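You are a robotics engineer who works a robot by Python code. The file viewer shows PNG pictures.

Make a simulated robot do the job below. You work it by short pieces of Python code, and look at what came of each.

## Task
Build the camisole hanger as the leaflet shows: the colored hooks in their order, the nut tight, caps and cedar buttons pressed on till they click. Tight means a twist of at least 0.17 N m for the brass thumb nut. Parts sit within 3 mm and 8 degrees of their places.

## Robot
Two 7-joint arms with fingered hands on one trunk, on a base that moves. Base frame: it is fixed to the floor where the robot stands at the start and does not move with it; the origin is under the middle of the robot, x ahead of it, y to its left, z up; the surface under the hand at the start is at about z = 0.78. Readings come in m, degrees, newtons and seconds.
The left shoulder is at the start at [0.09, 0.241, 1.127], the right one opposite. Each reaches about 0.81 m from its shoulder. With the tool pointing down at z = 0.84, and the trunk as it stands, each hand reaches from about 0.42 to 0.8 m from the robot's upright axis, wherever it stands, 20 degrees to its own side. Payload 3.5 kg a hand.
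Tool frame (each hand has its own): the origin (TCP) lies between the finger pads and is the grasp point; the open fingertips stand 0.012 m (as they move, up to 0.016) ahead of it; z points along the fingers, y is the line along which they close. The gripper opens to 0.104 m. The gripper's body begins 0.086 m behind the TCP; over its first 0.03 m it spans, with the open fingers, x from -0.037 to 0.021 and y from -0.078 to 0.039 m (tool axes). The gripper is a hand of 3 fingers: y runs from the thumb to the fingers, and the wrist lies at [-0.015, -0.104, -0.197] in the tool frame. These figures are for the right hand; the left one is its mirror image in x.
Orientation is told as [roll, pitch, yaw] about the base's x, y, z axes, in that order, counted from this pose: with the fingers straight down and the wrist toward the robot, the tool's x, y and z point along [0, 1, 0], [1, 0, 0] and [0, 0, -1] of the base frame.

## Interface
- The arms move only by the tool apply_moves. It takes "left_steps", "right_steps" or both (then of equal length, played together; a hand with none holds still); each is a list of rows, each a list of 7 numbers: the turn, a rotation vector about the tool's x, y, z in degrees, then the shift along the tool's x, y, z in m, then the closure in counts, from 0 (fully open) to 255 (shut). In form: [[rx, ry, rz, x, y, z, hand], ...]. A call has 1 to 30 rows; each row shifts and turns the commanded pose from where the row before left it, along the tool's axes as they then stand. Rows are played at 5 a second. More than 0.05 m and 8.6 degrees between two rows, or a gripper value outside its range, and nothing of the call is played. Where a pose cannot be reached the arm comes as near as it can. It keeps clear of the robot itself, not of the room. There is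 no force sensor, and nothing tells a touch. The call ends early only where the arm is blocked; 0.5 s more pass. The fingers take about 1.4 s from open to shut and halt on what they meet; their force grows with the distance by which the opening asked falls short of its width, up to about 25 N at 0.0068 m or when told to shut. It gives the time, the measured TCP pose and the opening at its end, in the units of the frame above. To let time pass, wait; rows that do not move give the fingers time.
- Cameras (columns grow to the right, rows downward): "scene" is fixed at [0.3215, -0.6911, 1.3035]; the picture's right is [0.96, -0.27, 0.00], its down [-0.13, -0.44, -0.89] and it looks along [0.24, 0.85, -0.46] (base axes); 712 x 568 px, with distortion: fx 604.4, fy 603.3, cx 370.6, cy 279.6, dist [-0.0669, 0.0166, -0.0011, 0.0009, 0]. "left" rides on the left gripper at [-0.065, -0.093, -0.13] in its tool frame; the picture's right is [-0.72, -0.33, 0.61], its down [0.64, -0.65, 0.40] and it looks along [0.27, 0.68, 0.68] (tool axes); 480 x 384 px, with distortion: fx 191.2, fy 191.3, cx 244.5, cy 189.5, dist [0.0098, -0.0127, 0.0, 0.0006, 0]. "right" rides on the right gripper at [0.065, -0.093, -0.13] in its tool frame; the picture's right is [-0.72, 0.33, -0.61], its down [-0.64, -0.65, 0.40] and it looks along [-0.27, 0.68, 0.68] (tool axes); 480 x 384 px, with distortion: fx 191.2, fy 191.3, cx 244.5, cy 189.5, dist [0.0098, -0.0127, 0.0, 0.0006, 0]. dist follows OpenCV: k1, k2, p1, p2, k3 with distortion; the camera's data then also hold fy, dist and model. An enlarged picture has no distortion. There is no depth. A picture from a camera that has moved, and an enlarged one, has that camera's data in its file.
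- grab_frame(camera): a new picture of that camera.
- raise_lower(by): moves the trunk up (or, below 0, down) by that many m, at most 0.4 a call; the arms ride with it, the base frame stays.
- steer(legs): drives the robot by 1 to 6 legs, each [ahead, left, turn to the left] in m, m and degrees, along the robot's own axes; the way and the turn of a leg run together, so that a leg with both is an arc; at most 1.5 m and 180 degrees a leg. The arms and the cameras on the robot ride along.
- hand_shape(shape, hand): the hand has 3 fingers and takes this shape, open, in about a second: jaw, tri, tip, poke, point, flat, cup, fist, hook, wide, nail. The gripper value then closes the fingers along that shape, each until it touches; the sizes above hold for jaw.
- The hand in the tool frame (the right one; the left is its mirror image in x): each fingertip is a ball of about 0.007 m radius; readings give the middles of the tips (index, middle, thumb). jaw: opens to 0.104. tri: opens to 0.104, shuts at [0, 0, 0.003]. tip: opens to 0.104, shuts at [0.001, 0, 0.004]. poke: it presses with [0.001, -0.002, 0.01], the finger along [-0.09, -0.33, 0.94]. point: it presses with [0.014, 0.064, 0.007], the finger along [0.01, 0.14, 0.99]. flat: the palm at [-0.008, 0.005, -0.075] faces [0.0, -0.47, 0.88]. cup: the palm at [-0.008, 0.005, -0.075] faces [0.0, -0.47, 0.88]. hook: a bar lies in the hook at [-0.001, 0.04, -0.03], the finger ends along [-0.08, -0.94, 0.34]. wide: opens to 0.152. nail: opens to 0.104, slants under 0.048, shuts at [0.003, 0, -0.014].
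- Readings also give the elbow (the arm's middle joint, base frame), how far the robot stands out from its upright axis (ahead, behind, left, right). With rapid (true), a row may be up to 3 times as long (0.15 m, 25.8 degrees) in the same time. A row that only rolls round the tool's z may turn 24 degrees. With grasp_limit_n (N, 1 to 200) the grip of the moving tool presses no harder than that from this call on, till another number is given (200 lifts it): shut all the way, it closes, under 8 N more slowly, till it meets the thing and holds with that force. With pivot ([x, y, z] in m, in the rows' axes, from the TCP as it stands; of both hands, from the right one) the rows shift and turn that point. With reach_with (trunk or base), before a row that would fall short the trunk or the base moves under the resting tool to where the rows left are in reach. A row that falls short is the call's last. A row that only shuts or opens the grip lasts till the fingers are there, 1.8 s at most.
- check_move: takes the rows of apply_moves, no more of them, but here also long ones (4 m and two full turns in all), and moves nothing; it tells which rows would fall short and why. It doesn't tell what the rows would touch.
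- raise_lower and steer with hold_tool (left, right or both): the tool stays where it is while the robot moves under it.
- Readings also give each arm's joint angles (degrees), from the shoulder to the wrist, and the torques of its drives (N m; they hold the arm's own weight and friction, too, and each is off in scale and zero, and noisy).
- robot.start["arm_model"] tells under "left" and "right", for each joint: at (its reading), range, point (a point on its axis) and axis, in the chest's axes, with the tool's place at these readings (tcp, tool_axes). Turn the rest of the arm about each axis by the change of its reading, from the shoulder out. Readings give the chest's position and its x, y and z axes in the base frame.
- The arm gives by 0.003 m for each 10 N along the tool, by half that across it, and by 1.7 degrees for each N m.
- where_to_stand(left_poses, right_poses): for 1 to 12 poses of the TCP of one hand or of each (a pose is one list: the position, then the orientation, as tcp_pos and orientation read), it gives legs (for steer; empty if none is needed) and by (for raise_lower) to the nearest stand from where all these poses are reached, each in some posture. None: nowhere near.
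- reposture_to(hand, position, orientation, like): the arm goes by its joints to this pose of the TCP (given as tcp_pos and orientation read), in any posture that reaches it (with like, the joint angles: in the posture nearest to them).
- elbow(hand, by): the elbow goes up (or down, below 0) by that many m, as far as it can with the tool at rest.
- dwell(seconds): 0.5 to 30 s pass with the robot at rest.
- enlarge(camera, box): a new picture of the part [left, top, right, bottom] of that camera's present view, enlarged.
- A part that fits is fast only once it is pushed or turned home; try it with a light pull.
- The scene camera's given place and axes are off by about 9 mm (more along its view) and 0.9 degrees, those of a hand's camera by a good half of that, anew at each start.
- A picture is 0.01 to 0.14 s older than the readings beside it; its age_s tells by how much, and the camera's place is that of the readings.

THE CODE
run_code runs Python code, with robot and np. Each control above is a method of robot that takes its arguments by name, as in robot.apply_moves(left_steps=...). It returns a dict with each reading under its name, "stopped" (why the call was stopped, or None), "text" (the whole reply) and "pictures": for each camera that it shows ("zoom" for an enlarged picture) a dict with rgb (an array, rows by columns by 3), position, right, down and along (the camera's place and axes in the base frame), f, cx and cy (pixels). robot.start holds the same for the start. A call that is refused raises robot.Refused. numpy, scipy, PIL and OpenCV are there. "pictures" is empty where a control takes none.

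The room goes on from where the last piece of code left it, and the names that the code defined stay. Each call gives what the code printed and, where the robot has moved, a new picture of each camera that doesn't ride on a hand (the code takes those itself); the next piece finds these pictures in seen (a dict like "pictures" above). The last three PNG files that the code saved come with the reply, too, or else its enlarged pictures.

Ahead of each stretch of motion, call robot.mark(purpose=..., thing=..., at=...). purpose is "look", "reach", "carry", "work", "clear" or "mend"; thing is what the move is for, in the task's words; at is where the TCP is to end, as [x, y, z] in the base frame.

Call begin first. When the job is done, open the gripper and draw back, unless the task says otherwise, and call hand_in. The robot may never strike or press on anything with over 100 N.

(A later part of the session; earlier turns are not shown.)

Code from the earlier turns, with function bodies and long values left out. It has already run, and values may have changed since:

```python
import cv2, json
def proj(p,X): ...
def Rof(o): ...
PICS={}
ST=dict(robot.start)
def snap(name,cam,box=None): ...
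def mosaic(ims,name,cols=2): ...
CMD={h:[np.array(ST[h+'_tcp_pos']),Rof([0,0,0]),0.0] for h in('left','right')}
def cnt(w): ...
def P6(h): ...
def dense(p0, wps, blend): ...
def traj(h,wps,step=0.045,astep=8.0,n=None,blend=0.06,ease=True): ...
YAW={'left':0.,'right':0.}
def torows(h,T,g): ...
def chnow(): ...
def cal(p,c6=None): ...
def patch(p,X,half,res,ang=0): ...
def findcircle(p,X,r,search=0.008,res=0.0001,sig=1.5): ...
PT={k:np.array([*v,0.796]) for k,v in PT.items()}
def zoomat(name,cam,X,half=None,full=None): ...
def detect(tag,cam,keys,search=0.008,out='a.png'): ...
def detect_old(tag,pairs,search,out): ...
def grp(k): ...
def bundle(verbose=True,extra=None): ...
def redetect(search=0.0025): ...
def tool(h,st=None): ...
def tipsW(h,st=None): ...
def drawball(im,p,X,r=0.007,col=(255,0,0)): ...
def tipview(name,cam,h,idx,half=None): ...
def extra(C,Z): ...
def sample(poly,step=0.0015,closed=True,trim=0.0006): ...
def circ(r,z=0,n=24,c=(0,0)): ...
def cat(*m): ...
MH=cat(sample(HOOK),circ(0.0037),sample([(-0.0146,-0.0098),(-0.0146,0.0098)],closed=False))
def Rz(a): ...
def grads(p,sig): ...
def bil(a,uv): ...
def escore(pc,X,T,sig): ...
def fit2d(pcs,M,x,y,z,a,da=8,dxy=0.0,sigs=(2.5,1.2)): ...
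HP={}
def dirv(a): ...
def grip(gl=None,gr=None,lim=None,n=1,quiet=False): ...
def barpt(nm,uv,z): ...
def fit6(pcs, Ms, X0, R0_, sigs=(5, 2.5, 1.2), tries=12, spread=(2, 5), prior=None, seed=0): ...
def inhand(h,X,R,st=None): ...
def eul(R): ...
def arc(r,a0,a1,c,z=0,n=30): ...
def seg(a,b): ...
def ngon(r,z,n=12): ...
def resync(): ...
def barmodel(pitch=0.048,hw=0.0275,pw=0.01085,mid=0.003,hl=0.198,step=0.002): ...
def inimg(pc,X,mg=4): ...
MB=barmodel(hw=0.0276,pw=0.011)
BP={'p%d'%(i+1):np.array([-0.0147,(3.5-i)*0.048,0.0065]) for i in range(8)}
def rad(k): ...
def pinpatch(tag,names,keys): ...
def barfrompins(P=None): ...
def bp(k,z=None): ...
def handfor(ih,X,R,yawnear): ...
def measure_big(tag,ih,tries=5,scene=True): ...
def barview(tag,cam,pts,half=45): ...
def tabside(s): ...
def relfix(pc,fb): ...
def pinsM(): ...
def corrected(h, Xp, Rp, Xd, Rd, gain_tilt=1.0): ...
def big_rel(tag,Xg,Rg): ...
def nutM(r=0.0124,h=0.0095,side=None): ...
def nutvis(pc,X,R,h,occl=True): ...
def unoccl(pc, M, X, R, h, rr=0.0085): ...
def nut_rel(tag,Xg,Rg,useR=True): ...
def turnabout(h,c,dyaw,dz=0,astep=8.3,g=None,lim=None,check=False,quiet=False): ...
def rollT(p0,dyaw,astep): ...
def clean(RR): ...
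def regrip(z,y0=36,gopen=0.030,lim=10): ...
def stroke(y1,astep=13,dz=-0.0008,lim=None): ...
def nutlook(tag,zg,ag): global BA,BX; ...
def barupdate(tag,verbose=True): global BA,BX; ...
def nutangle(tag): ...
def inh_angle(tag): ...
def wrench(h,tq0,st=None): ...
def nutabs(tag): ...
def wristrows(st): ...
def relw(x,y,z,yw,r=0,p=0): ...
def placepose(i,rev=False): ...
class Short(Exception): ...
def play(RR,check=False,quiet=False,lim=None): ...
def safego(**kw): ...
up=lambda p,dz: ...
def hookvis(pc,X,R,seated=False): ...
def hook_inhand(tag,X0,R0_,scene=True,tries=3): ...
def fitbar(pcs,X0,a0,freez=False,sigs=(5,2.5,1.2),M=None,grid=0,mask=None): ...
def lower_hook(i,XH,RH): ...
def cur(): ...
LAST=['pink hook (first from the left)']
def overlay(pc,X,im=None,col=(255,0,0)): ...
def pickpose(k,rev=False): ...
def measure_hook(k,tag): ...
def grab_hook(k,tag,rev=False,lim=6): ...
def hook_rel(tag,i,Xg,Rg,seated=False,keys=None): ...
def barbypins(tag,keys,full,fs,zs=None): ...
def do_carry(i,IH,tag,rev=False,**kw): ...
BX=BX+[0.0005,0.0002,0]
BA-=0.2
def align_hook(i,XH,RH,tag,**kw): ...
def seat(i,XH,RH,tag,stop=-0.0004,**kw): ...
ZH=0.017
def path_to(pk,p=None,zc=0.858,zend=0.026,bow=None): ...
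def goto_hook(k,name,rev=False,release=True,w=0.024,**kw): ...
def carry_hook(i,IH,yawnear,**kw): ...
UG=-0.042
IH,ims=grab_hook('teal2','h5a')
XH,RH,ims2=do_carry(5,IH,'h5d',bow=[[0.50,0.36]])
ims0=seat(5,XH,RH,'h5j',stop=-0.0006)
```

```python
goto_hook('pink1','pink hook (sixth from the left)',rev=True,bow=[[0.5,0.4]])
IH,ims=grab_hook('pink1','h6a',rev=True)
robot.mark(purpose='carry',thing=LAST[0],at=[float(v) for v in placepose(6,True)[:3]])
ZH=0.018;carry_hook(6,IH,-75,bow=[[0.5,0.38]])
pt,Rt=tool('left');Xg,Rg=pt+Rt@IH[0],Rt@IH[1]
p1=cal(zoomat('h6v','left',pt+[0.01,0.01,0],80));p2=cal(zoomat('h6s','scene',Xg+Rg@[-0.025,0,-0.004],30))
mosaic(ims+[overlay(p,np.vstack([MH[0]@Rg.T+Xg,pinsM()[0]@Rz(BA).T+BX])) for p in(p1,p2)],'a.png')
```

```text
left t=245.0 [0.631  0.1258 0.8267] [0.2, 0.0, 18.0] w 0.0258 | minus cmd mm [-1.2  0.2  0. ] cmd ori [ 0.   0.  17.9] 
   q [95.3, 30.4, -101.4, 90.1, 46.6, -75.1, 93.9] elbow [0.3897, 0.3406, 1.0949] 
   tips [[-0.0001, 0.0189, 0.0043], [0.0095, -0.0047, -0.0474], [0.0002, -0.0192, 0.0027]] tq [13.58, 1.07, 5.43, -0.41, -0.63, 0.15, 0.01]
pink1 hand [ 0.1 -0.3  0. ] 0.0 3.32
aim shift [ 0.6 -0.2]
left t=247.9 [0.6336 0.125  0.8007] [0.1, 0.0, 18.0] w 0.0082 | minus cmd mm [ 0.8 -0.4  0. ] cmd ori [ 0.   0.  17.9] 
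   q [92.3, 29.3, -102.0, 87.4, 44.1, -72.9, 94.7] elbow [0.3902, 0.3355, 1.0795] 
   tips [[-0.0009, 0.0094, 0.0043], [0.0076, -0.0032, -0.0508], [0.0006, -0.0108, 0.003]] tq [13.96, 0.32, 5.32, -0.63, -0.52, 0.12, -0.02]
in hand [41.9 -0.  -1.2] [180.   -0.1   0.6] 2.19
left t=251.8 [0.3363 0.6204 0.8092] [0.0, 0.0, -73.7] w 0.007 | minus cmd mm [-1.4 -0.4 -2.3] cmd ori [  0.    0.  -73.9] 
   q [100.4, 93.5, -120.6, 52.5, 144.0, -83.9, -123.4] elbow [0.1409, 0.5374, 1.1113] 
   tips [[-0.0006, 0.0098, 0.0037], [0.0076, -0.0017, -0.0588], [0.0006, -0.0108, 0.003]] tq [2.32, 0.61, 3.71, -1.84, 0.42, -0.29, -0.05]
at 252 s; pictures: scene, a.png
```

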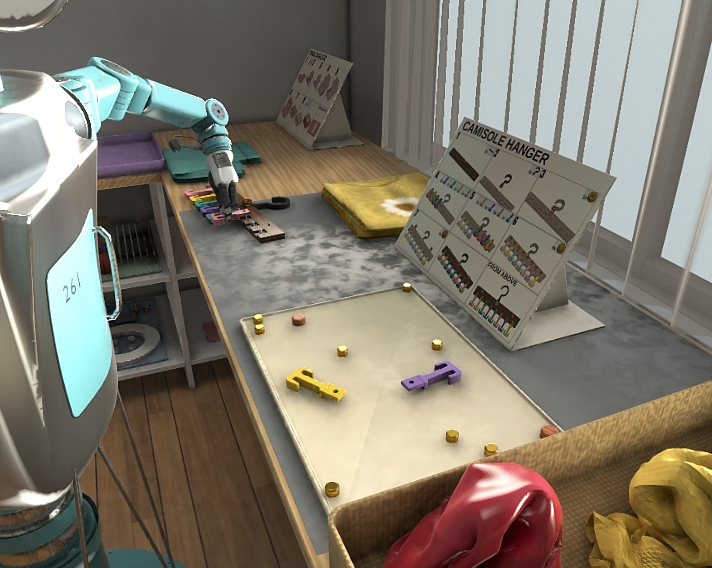

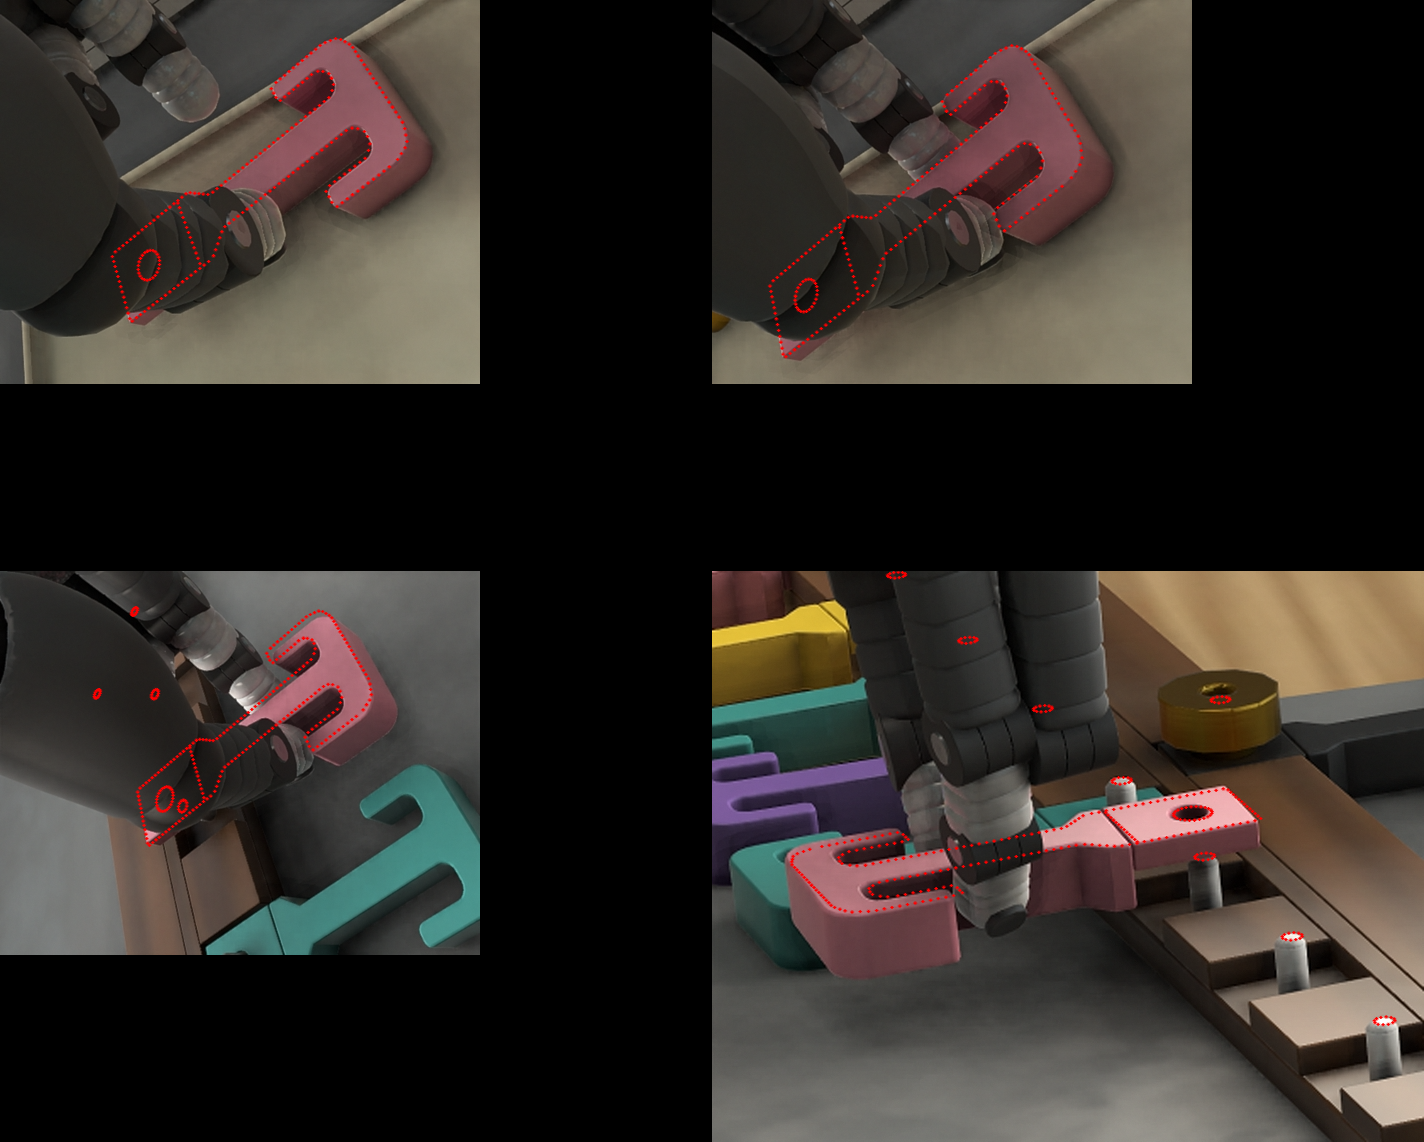

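```python
from matplotlib.path import Path as MPath
```

```text
Traceback (most recent call last):
  File "code86", line 2, in <module>
    from matplotlib.path import Path as MPath
ModuleNotFoundError: No module named 'matplotlib'
at 252 s; pictures: none, as the robot has not moved
```

```python
_p=PICS['h6v'];HANDPOLY=((np.array([(-200,-200),(100,-200),(150,0),(240,70),(277,125),(277,148),(314,175),(314,202),(270,219),(215,248),(170,255),(128,246),(0,195),(-200,195)],float)-[_p['cx'],_p['cy']])/_p['f']*1000).astype(np.float32)
def handfree(pc,W_):
    if pc['cam']!='left': return np.ones(len(W_),bool)
    uv=(proj(pc,W_)-[pc['cx'],pc['cy']])/pc['f']*1000
    return np.array([cv2.pointPolygonTest(HANDPOLY,(float(u),float(v)),False)<0 for u,v in uv])
def hook_rel_rev(tag,i,Xg,Rg,seated=False):
    a=BP['p%d'%i][1];full=cal(snap('_f','left'))
    pr=[cal(zoomat(tag+'h%d'%j,'left',Xg+Rg@np.array(q),36,full)) for j,q in enumerate([(-0.06,0,-0.004),(0.005,0.02,-0.008)])];ps=cal(zoomat(tag+'s','scene',Xg+Rg@[-0.025,0,-0.004],30))
    fs=fitbar([ps,cal(zoomat(tag+'s2','scene',BX+Rz(BA)@[0,-0.13,0],30))],BX,BA,grid=0.7)
    print('bar by scene',np.round((fs[0]-BX)*1000,1),round(fs[1]-BA,2),round(fs[2],2))
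    fb,tl=barbypins(tag,['p5'],full,fs)
    pcs=[relfix(p,fb) for p in pr]+[relfix(ps,fs)];Ms=[]
    for p in pr+[ps]:
        M=hookvis(p,Xg,Rg,seated)
        if p['cam']=='left' and not seated: M=cat(M,*[seg((0.0105,0.0098,-0.005),(0.0105,0.004,-0.005))]*0,sample([(0.004,0.0098,0),(0.0105,0.0098,0),(0.0105,0.0098,-0.005),(0.004,0.0098,-0.005)],step=0.0004,closed=False))
        W_=M[0]@Rg.T+Xg;k=handfree(p,W_)&inimg(p,W_,8);Ms.append((M[0][k],M[1][k]))
    X2,R2,s=fit6(pcs,Ms,Xg,Rg,tries=5,spread=(1,1.5));print('hook to pin (b,a,z) mm',np.round(Rz(-BA)@(X2-bp('p%d'%i,0))*1000,1),eul(Rz(-BA)@R2),round(s,2))
    ims=[overlay(p,np.vstack([M[0]@R2.T+X2,pinsM()[0]@Rz(BA).T+BX])) for p,M in zip(pcs,Ms)];ims[1]=overlay(pcs[1],MB[0]@Rz(BA).T+BX,ims[1],(0,255,0))
    return X2,R2,ims+[tl]
XH,RH,ims=hook_rel_rev('h6d',6,Xg,Rg);XH,RH,ims=hook_rel_rev('h6d',6,XH,RH);mosaic(ims,'a.png')
```

```text
bar by scene [-0.  -0.3  0. ] -0.11 3.06
pins ['p5'] shift [-0.2  0.3 -0. ] res [0.0]
hook to pin (b,a,z) mm [-1.9 -0.  16.1] [ 2.5 -0.4 -1.4] 3.59
bar by scene [-0.  -0.3  0. ] -0.11 3.06
pins ['p5'] shift [-0.2  0.3 -0. ] res [0.0]
hook to pin (b,a,z) mm [-2.  0. 16.] [ 2.3 -0.4 -1.4] 3.64
at 252 s; pictures: a.png
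```

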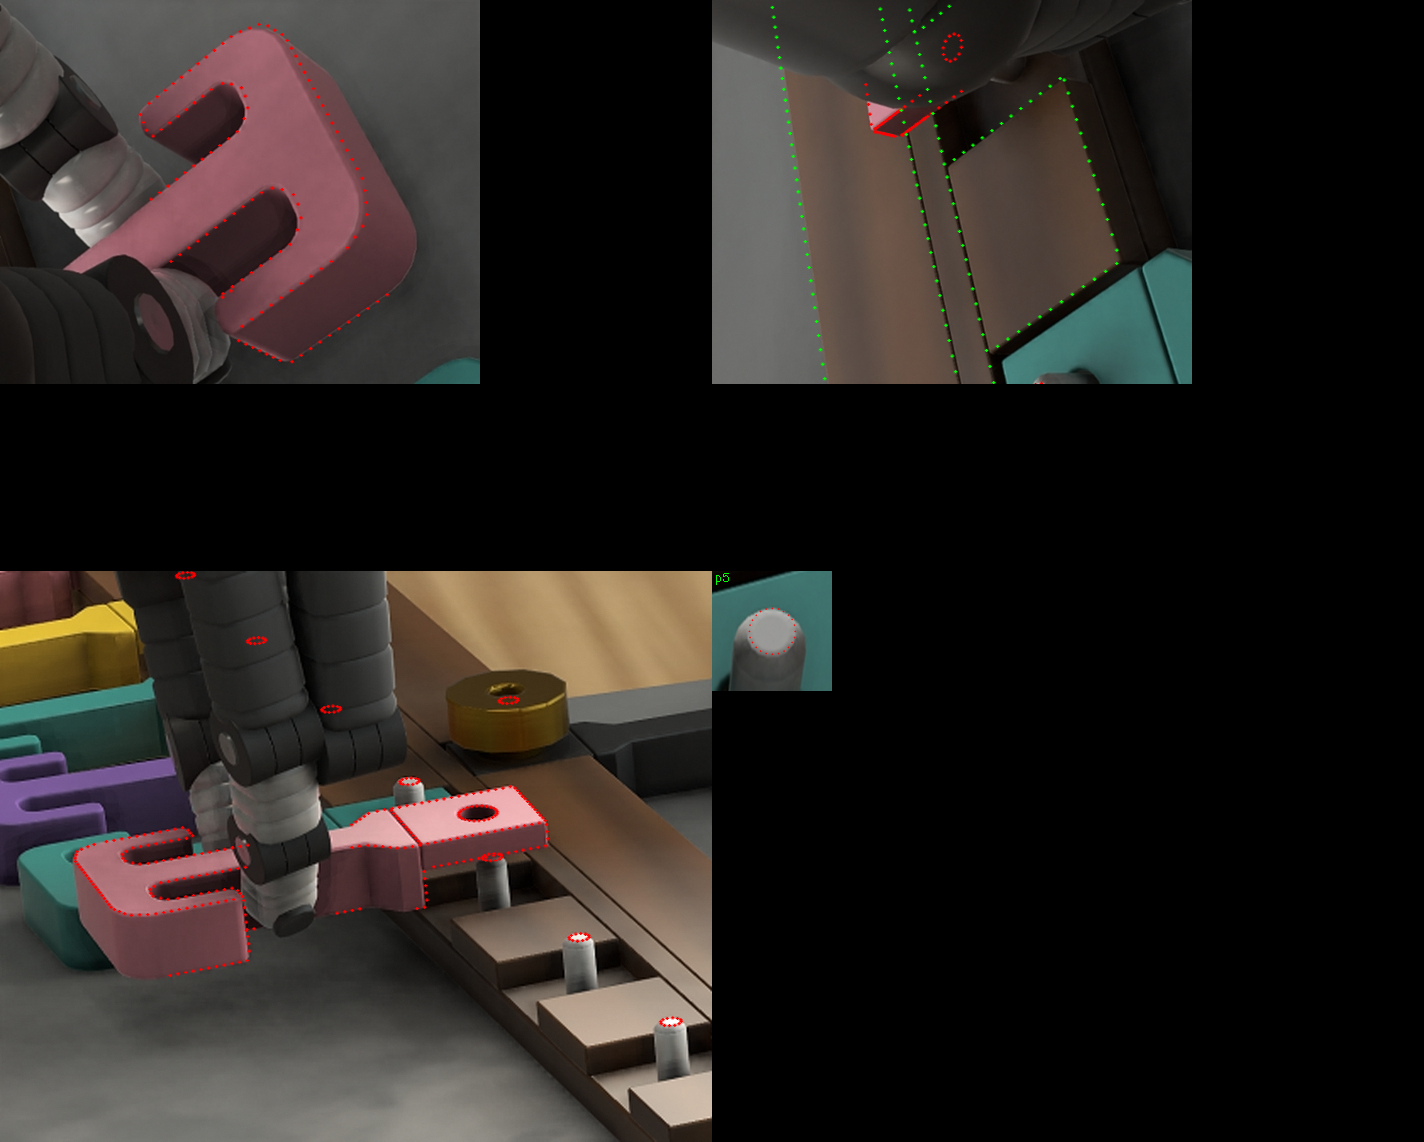

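```python
_hr=hook_rel;hook_rel=hook_rel_rev
try: ims0=seat(6,XH,RH,'h6j',stop=-0.0005)
finally: hook_rel=_hr
```

```text
bar by scene [-0.1 -0.3  0. ] -0.09 3.0
pins ['p5'] shift [ 0.7 -0.   0.1] res [0.0]
hook to pin (b,a,z) mm [ 1.7 -0.6 14.6] [ 0.2 -0.1 -0.1] 3.74
bar by scene [-0.  -0.3  0. ] -0.11 3.01
pins ['p5'] shift [ 0.2 -0.8  0. ] res [0.0]
hook to pin (b,a,z) mm [ 0.5  1.7 12.8] [-0.2  0.5  2. ] 3.78
bar by scene [-0.  -0.3  0. ] -0.11 3.0
pins ['p5'] shift [ 0.1 -0.2  0. ] res [0.0]
hook to pin (b,a,z) mm [ 0.2  0.3 11.8] [-0.2  0.3  0.3] 3.78
left t=255.6 [0.3378 0.6196 0.7935] [-0.5, -2.5, -74.3] w 0.0071 | minus cmd mm [-0.1 -0.7 -0.8] cmd ori [ -0.5  -2.3 -74.5] 
   q [94.2, 87.5, -126.1, 44.3, 156.6, -85.5, -131.0] elbow [0.1664, 0.5327, 1.1068] 
   tips [[-0.0006, 0.0098, 0.0037], [0.0072, -0.0026, -0.0585], [-0.0011, -0.0108, 0.0034]] tq [3.45, 3.1, 2.89, -2.46, 0.28, -0.3, 0.05]
bar by scene [ 0.  -0.3  0. ] -0.13 3.45
pins ['p5'] shift [1.8 0.1 0.3] res [0.0]
hook to pin (b,a,z) mm [ 0.2 -0.2  0. ] [-0.1  0.2  1. ] 4.27
at 256 s; pictures: scene, a.png
```

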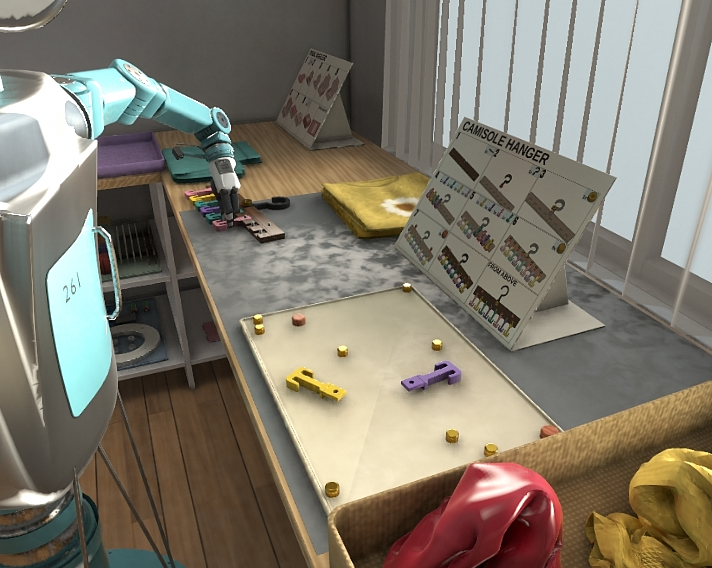

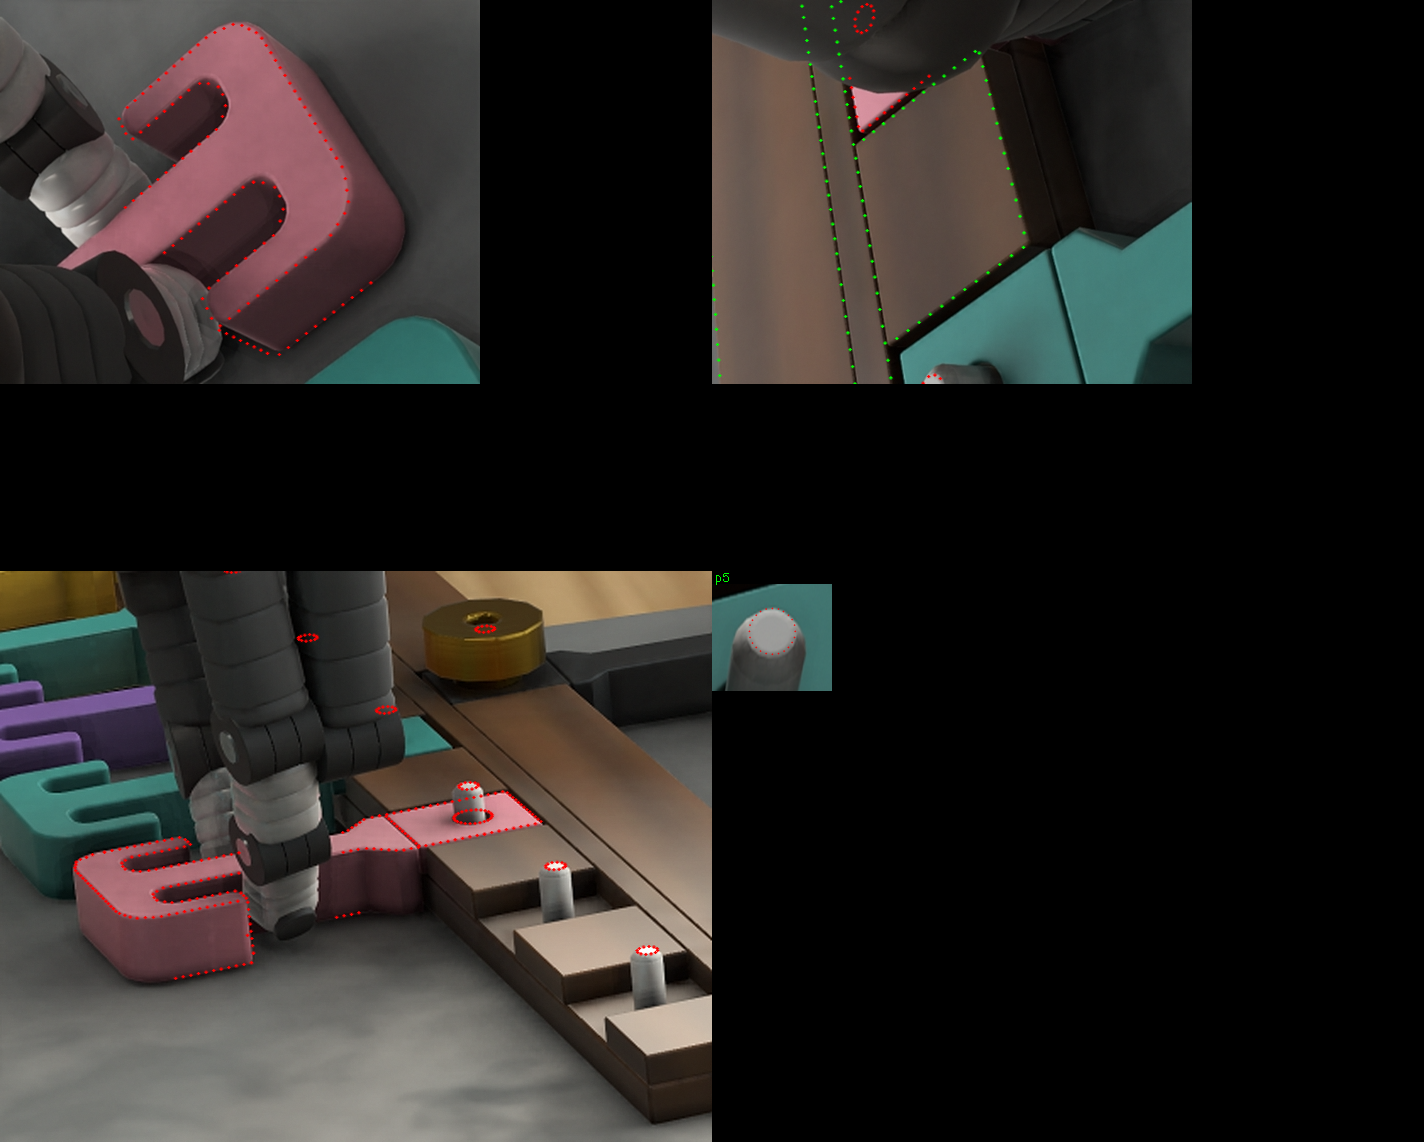

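```python
def soft(wp,tail=(0.011,0.0045,0.0015,0.0),**kw):
    last=np.array(wp[-1],float);T=traj('left',list(wp[:-1])+[up(last,tail[0])],**kw)
    return np.vstack([T]+[up(last,d) for d in tail[1:]])
def checked(T,G=None,lim=None,quiet=False,more=None):
    TT=T if more is None else np.vstack([T,more])
    if len(TT)>30: TT=np.vstack([TT[1:-1:2],TT[-1]])
    if not play({'left':torows('left',TT,None)},check=True,quiet=True): raise Short('no reach')
    return play({'left':torows('left',T,G)},lim=lim,quiet=quiet)
def carry_hook(i,IH,yawnear,**kw):
    H=handfor(IH,bp('p%d'%i,ZH),Rz(BA),yawnear);H[3:5]=0;H[:3]=bp('p%d'%i,ZH)-Rof(H[3:])@IH[0]
    kw.setdefault('zc',0.85);checked(soft(path_to(H,zend=0,**kw),blend=0.025),more=up(H,-0.017))
    t=np.array(ST['left_fingertips'])
    if t[0,1]-t[2,1]<0.015: raise Short('nothing in the pinch')
ZH=0.017
goto_hook('pur1','purple hook (seventh from the left)',bow=[[0.48,0.3]])
IH,ims=grab_hook('pur1','h7a')
XH,RH,ims2=do_carry(7,IH,'h7d',bow=[[0.52,0.3]]);mosaic(ims+ims2,'a.png')
```

```text
left t=261.6 [ 0.5868 -0.0523  0.8256] [-0.2, -0.1, -74.1] w 0.023 | minus cmd mm [-2.5 -1.1 -1.1] cmd ori [  0.    0.  -74.3] 
   q [96.2, 16.2, -102.8, 69.1, 105.5, -40.1, -24.3] elbow [0.4093, 0.2652, 1.094] 
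   tips [[0.0, 0.0188, 0.004], [0.0091, -0.0037, -0.0465], [-0.0001, -0.0198, 0.0025]] tq [14.61, 0.55, 5.2, -0.49, 0.1, 0.68, -0.01]
pur1 hand [ 0.2 -0.7  0. ] 0.2 3.41
aim shift [1.3 0.2]
left t=264.1 [ 0.5894 -0.0532  0.8017] [-0.1, -0.3, -74.1] w 0.0107 | minus cmd mm [-1.1 -2.2  1. ] cmd ori [  0.    0.  -74.3] 
   q [92.8, 14.9, -102.2, 66.0, 104.8, -38.7, -26.7] elbow [0.4075, 0.2622, 1.0764] 
   tips [[0.0002, 0.0133, 0.004], [0.0091, -0.0037, -0.0465], [-0.0002, -0.0134, 0.0034]] tq [13.29, 0.81, 3.62, -0.62, -0.02, -0.03, -0.03]
in hand [-41.    1.5  -0.2] [179.7  -0.1 179.3] 2.86
left t=270.3 [0.3508 0.5743 0.8088] [0.2, 0.1, 104.8] w 0.005 | minus cmd mm [-0.8  0.1 -2.7] cmd ori [  0.    0.  104.8] 
   q [111.6, 99.8, -123.0, 114.0, 49.8, -93.7, 130.6] elbow [0.1123, 0.5375, 1.1094] 
   tips [[-0.001, 0.0092, 0.0044], [0.0084, -0.0013, -0.0584], [-0.001, -0.0109, 0.003]] tq [2.36, -2.14, 4.74, -0.46, -0.6, -0.14, 0.03]
bar by scene [-0.2 -0.1  0. ] -0.06 2.1
pins ['p8', 'q2', 'p6'] shift [ 0.7 -0.9  0.2] res [0.3, 0.17, 0.25]
hook to pin (b,a,z) mm [ 0.1 -3.5 17.2] [-1.6 -0.6 -1.6] 3.81
at 270 s; pictures: scene, a.png
```

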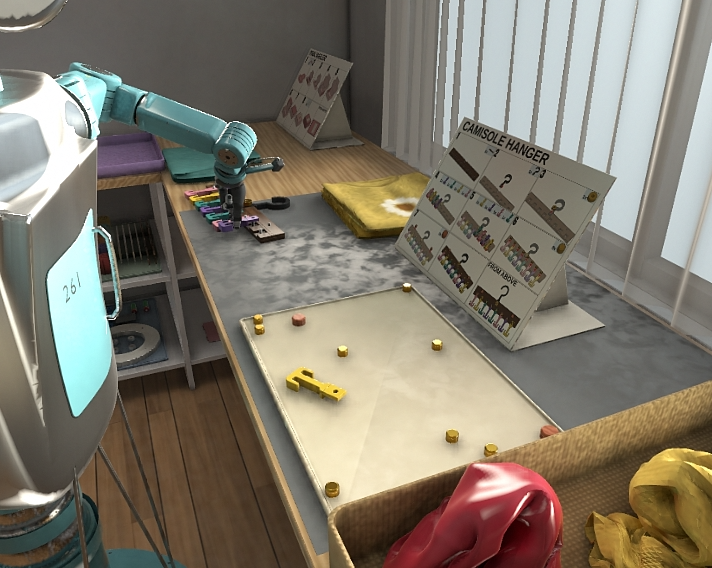

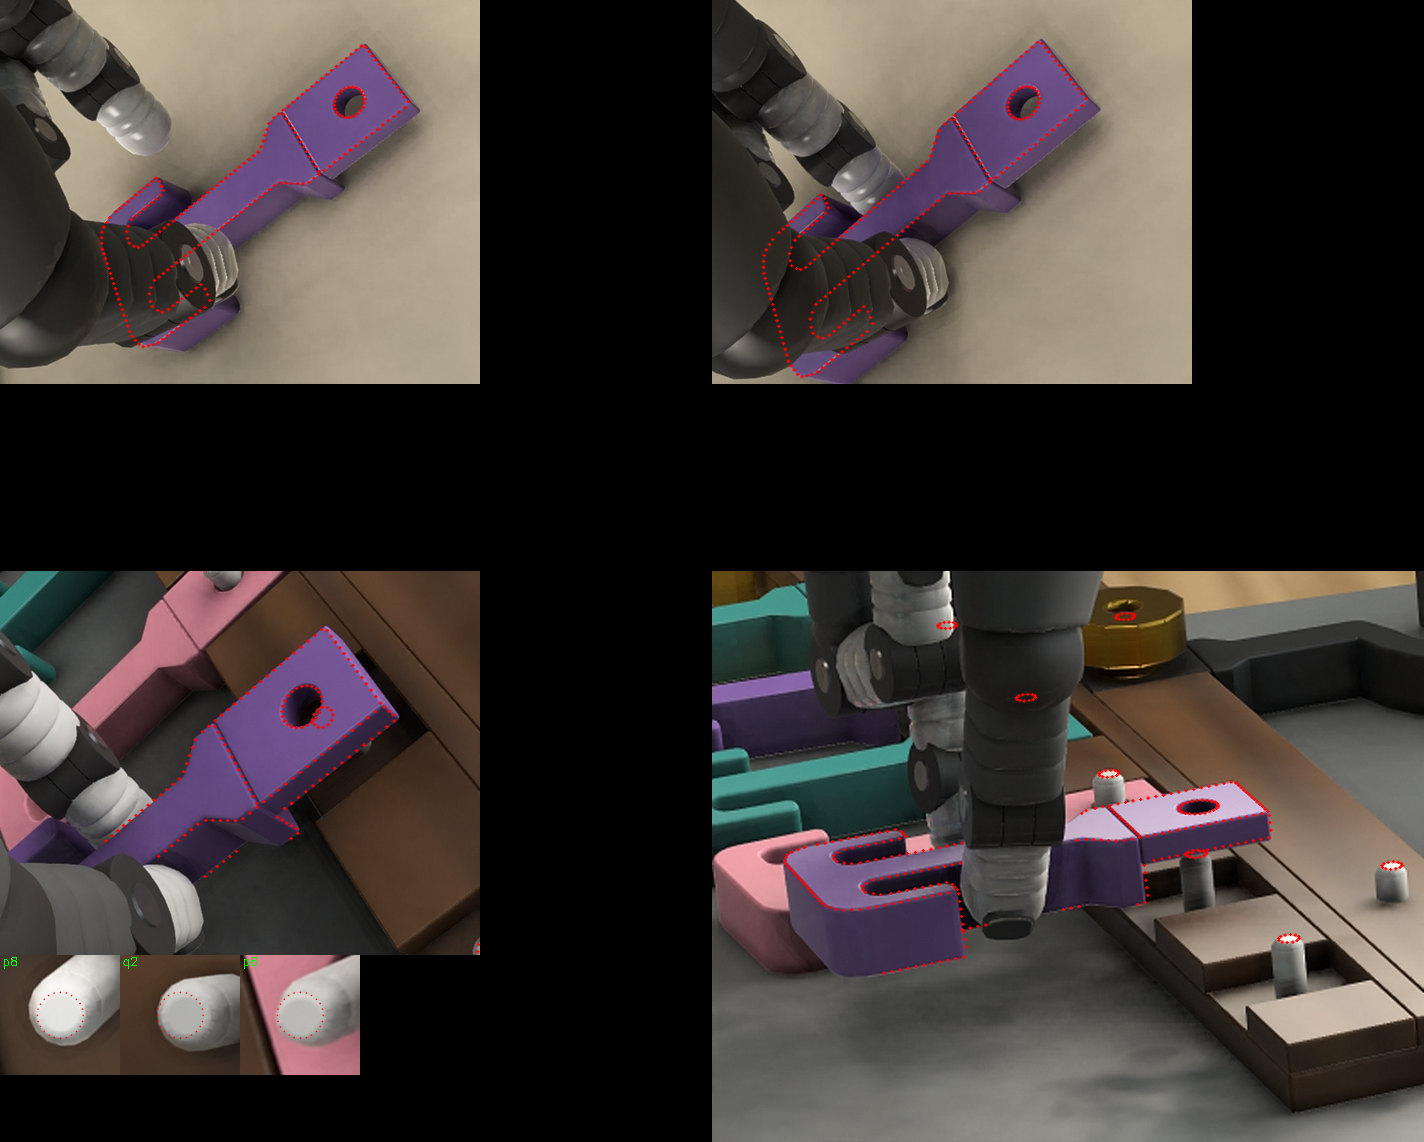

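```python
_grip=grip
def grab_hook(k,tag,rev=False,lim=6):
    X1,a1,ims=measure_hook(k,tag);pt,Rt=tool('left');g=X1+UG*dirv(a1)
    err=(pt-CMD['left'][0]);err[2]=0
    pk=pickpose(k,rev);pk[2]+=0.0004;pk[:2]=(np.array(pk[:2])+(g-err)[:2])/2;print('aim shift',np.round((np.array(pk[:2])-P6('left')[:2])*1000,1))
    safego(left=[up(pk,0.018),pk],step=0.012,blend=0.005,quiet=True);grip(gl=255,lim=lim)
    t=np.array(ST['left_fingertips'])
    if t[0,1]-t[2,1]>0.0228: grip(gl=255,n=2)
    X0=HP[k][0];R0_=Rz(HP[k][1]);pc=cal(zoomat(tag+'g','left',X0+R0_@[-0.025-0.02*rev,0,-0.004],60))
    X,a,s=fit2d([pc],hookvis(pc,X0,R0_),*X0,HP[k][1],da=5,dxy=0.0028);ih=inhand('left',X,Rz(a));print('in hand',np.round(ih[0]*1000,1),eul(ih[1]),round(s,2))
    return ih,ims+[overlay(pc,MH[0]@Rz(a).T+X)]
ims0=seat(7,XH,RH,'h7j',stop=-0.0005)
goto_hook('yel2','yellow hook (eighth from the left)',zc=0.85,bow=[[0.47,0.35],[0.50,0.15]])
IH,ims=grab_hook('yel2','h8a')
XH,RH,ims2=do_carry(8,IH,'h8d',zc=0.845,bow=[[0.47,0.35],[0.50,0.15]]);mosaic([ims0[0],ims[1]]+ims2,'a.png')
```

```text
bar by scene [-0.1 -0.3  0. ] -0.07 2.09
pins ['p8', 'q2', 'p6'] shift [ 1.2 -0.4  1.2] res [0.36, 0.19, 0.3]
hook to pin (b,a,z) mm [ 0.3  0.8 13.7] [-0.1 -0.1  0.4] 3.72
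bar by scene [-0.2 -0.1  0. ] -0.06 2.03
pins ['p8', 'q2', 'p6'] shift [ 0.3 -0.5  0.3] res [0.31, 0.2, 0.29]
hook to pin (b,a,z) mm [ 0.2 -0.8 12.9] [-0.3 -0.2  0.3] 3.61
bar by scene [-0.1 -0.1  0. ] -0.08 2.01
pins ['p8', 'q2', 'p6'] shift [ 0.9 -0.9  0.3] res [0.36, 0.19, 0.33]
hook to pin (b,a,z) mm [ 0.2  0.9 12. ] [1.2 0.1 0.4] 3.48
left t=273.8 [0.3491 0.5743 0.7923] [0.6, -1.6, 106.3] w 0.005 | minus cmd mm [-1.4 -1.7 -1.5] cmd ori [  0.6  -1.6 106.3] 
   q [109.4, 96.6, -125.4, 111.8, 49.7, -92.1, 135.1] elbow [0.126, 0.5391, 1.1078] 
   tips [[-0.001, 0.0092, 0.0044], [0.0084, -0.0013, -0.0584], [-0.001, -0.0109, 0.003]] tq [2.75, -1.55, 4.51, -0.35, -0.42, -0.23, -0.01]
bar by scene [-0.1 -0.5  0. ] -0.03 2.59
pins ['p8', 'q2', 'p6'] shift [-1.6 -0.4  0.8] res [0.32, 0.13, 0.29]
hook to pin (b,a,z) mm [-0.5  0.2  0.1] [ 0.1 -0.2  0.1] 3.82
left t=279.4 [ 0.4149 -0.027   0.8262] [0.3, -0.2, 40.8] w 0.0205 | minus cmd mm [-1.  -2.6 -0.5] cmd ori [ 0.   0.  40.7] 
   q [98.0, -1.9, -107.2, 104.5, 66.3, -107.9, 153.3] elbow [0.4032, 0.1727, 1.102] 
   tips [[-0.0003, 0.0193, 0.0054], [0.009, -0.0041, -0.0467], [0.0004, -0.0191, 0.0029]] tq [11.52, 0.49, 4.64, -0.21, -0.39, -0.3, 0.04]
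yel2 hand [ 0.6 -2.3  0. ] -0.1 3.73
aim shift [0.8 0.2]
left t=281.1 [ 0.4156 -0.0251  0.8014] [0.1, -0.4, 40.9] w 0.0032 | minus cmd mm [-1.1 -0.9  0.3] cmd ori [ 0.   0.  40.7] 
   q [93.8, -1.8, -108.6, 102.5, 61.6, -107.5, 152.7] elbow [0.3996, 0.1723, 1.081] 
   tips [[-0.0006, 0.011, 0.005], [0.009, -0.0041, -0.0467], [0.0002, -0.0124, 0.0038]] tq [9.36, -0.91, 4.27, 0.38, 0.15, 0.53, -0.08]
left t=282.0 [ 0.4153 -0.0252  0.801 ] [0.1, -0.3, 40.7] w 0.0034 | minus cmd mm [-1.4 -1.  -0.1] cmd ori [ 0.   0.  40.7] 
   q [93.7, -1.7, -108.6, 102.7, 61.5, -107.4, 152.7] elbow [0.3996, 0.1723, 1.081] 
   tips [[-0.0011, 0.0095, 0.0052], [0.0092, -0.0027, -0.0529], [0.0003, -0.0114, 0.003]] tq [9.55, -0.62, 4.16, 0.3, 0.09, 0.07, -0.1]
in hand [-42.9  -1.3  -1.1] [ 179.7    0.1 -178.5] 3.04
left t=286.3 [0.3626 0.5269 0.8085] [0.1, 0.1, 106.8] w 0.0021 | minus cmd mm [ 0.4 -1.7 -2.1] cmd ori [  0.   0. 107.] 
   q [107.5, 92.6, -121.2, 117.4, 54.4, -97.3, 142.1] elbow [0.1492, 0.5375, 1.1194] 
   tips [[-0.0011, 0.0095, 0.0052], [0.0092, -0.0017, -0.0589], [0.0003, -0.0114, 0.003]] tq [3.7, -1.29, 4.69, -0.29, -0.44, -0.28, 0.02]
bar by scene [ 0.1 -0.6  0. ] -0.11 2.01
pins ['q2', 'p7'] shift [-0.7  0.8 -1.1] res [0.07, 0.07]
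hook to pin (b,a,z) mm [ 0.  -2.  17.1] [-0.3 -0.   1.1] 4.14
at 286 s; pictures: scene, a.png
```

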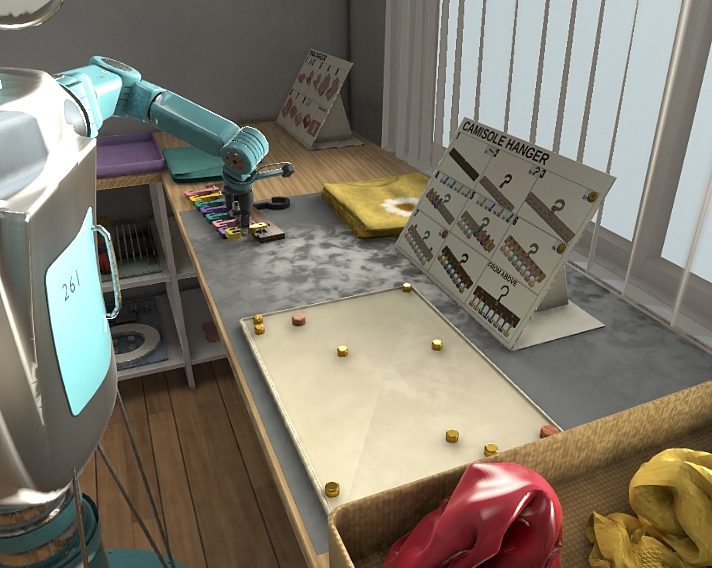

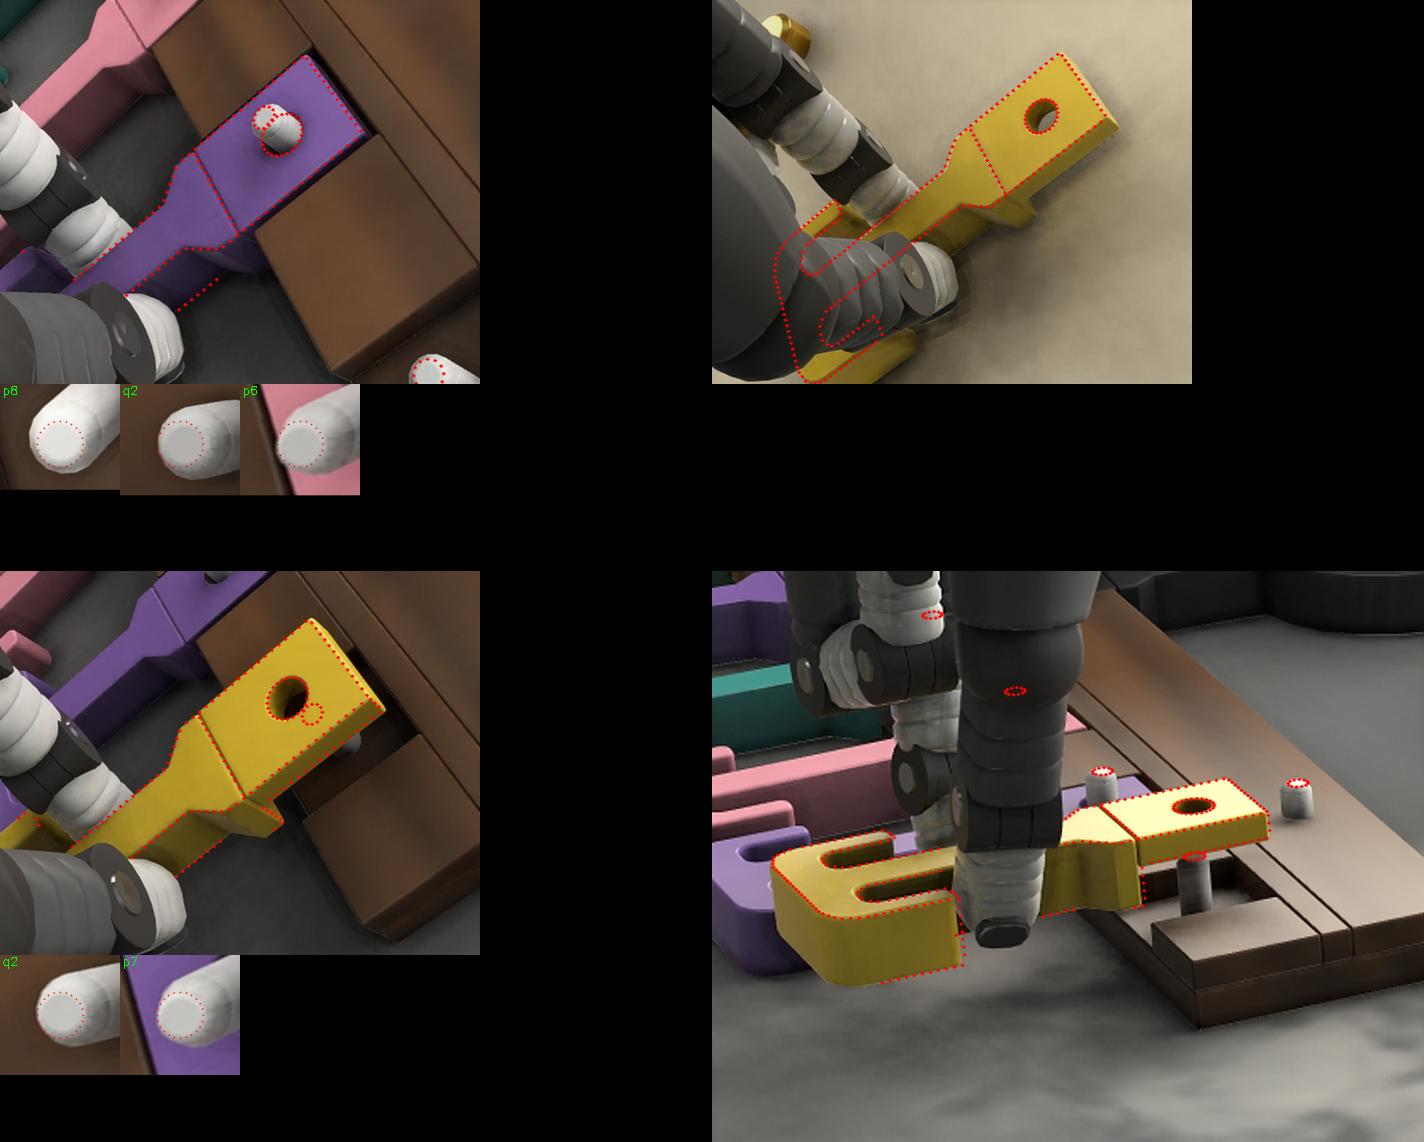

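```python
def align_hook(i,XH,RH,tag,**kw):
    for it,zt_ in enumerate((0.0132,0.0126,0.0122)):
        d=Rz(-BA)@(XH-bp('p%d'%i,0));e=eul(Rz(-BA)@RH)
        if np.hypot(*d[:2])<0.0009 and abs(e[2])<1.5 and np.abs(e[:2]).max()<3.5: return XH,RH,True
        gain=0.75 if it==0 else 0.5;Xd=bp('p%d'%i,zt_);Xd[:2]=XH[:2]+gain*(Xd-XH)[:2]
        Rd=Rz(BA) if np.abs(e).max()>1.3 else RH
        A=corrected('left',XH,RH,Xd,Rd,gain_tilt=1.0 if np.abs(e[:2]).max()>1.5 else 0);p=cur()
        play({'left':torows('left',np.array([p+(A-p)*0.6,A]),None)},quiet=True)
        XH,RH,ims=hook_rel(tag+str(it),i,Xd,Rz(BA),**kw);mosaic(ims,'a.png')
    d=Rz(-BA)@(XH-bp('p%d'%i,0));return XH,RH,np.hypot(*d[:2])<0.001
ims0=seat(8,XH,RH,'h8j',stop=-0.0005)
```

```text
bar by scene [-0.2  0.2  0. ] -0.1 2.03
pins ['q2', 'p7'] shift [ 0.1 -2.2 -0.9] res [0.06, 0.05]
hook to pin (b,a,z) mm [ 0.1  0.2 12.7] [-0.1 -0.4  0.5] 4.01
left t=288.4 [0.3616 0.5305 0.7932] [0.1, 0.1, 106.8] w 0.0017 | minus cmd mm [-0.2  0.6 -0.3] cmd ori [  0.   0. 107.] 
   q [105.3, 91.6, -122.6, 116.1, 53.5, -94.1, 143.8] elbow [0.1538, 0.5336, 1.1152] 
   tips [[-0.0011, 0.0095, 0.0052], [0.0092, -0.0017, -0.0589], [-0.0014, -0.0125, 0.0022]] tq [3.36, 0.16, 4.05, 0.16, -0.2, -0.39, 0.01]
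bar by scene [ 0.  -0.9  0. ] -0.17 2.39
pins ['q2', 'p7'] shift [ 1.1 -0.3 -1.1] res [0.09, 0.09]
hook to pin (b,a,z) mm [-0.8  0.2  0.3] [-0.1 -0.2  0.2] 4.18
at 288 s; pictures: scene, a.png
```

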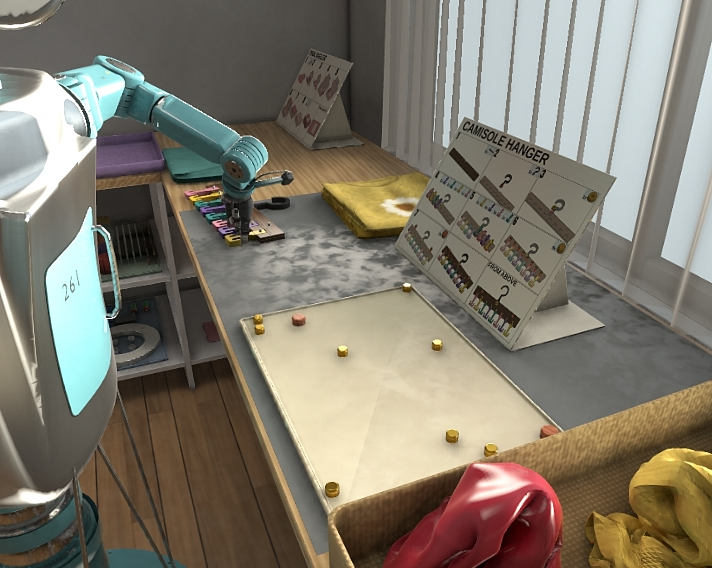

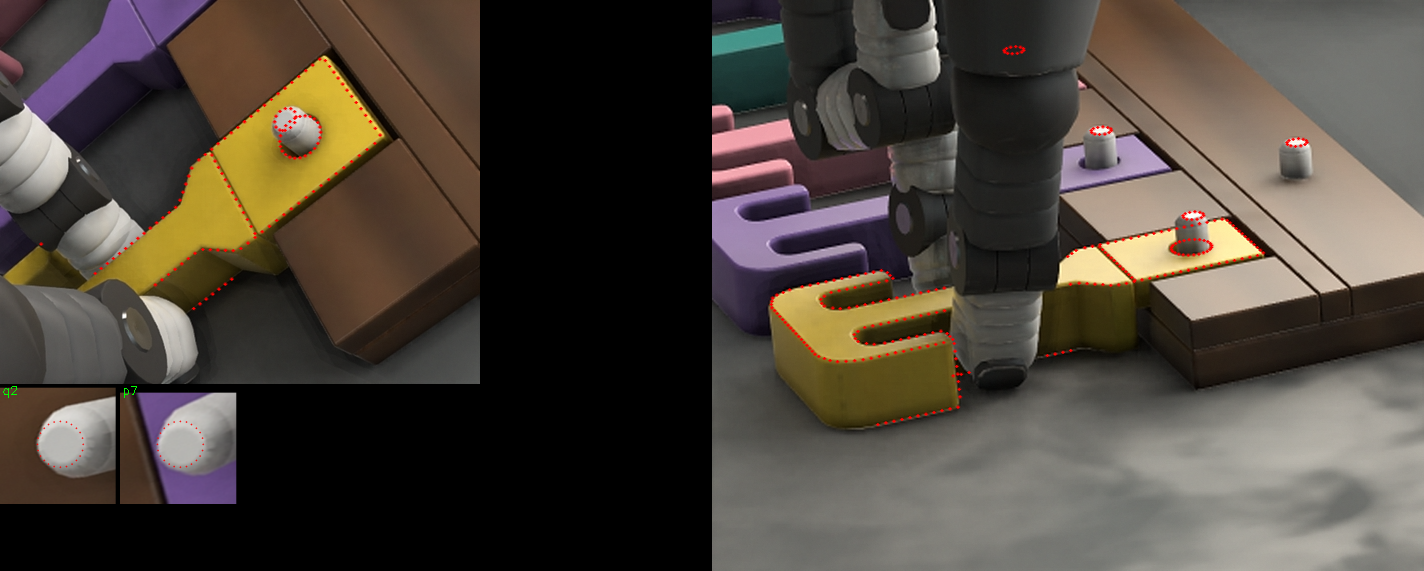

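```python
full=cal(snap('_f','scene'))
zs={k:cal(zoomat('z'+k,'scene',PT[k]+[0,-0.0,-0.005],22,full)) for k in('c3','c1','c8','c6')}
mosaic(list(zs.values()),'a.png')
ims=[]
for k,n in(('c3','l1_c3'),('c1','r0b'),('c8','r2_c8'),('b2','l2_b2')):
    X=PT[k].copy();X[2]=0.792;im,G=patch(cal(PICS[n]),X,0.035,0.00015);c=im.shape[0]//2
    for r_ in(0.008,0.016,0.024): cv2.circle(im,(c,c),int(r_/0.00015),(255,0,0),1)
    ims.append(im)
mosaic(ims,'b.png')
```

```text
at 288 s; pictures: a.png, b.png
```

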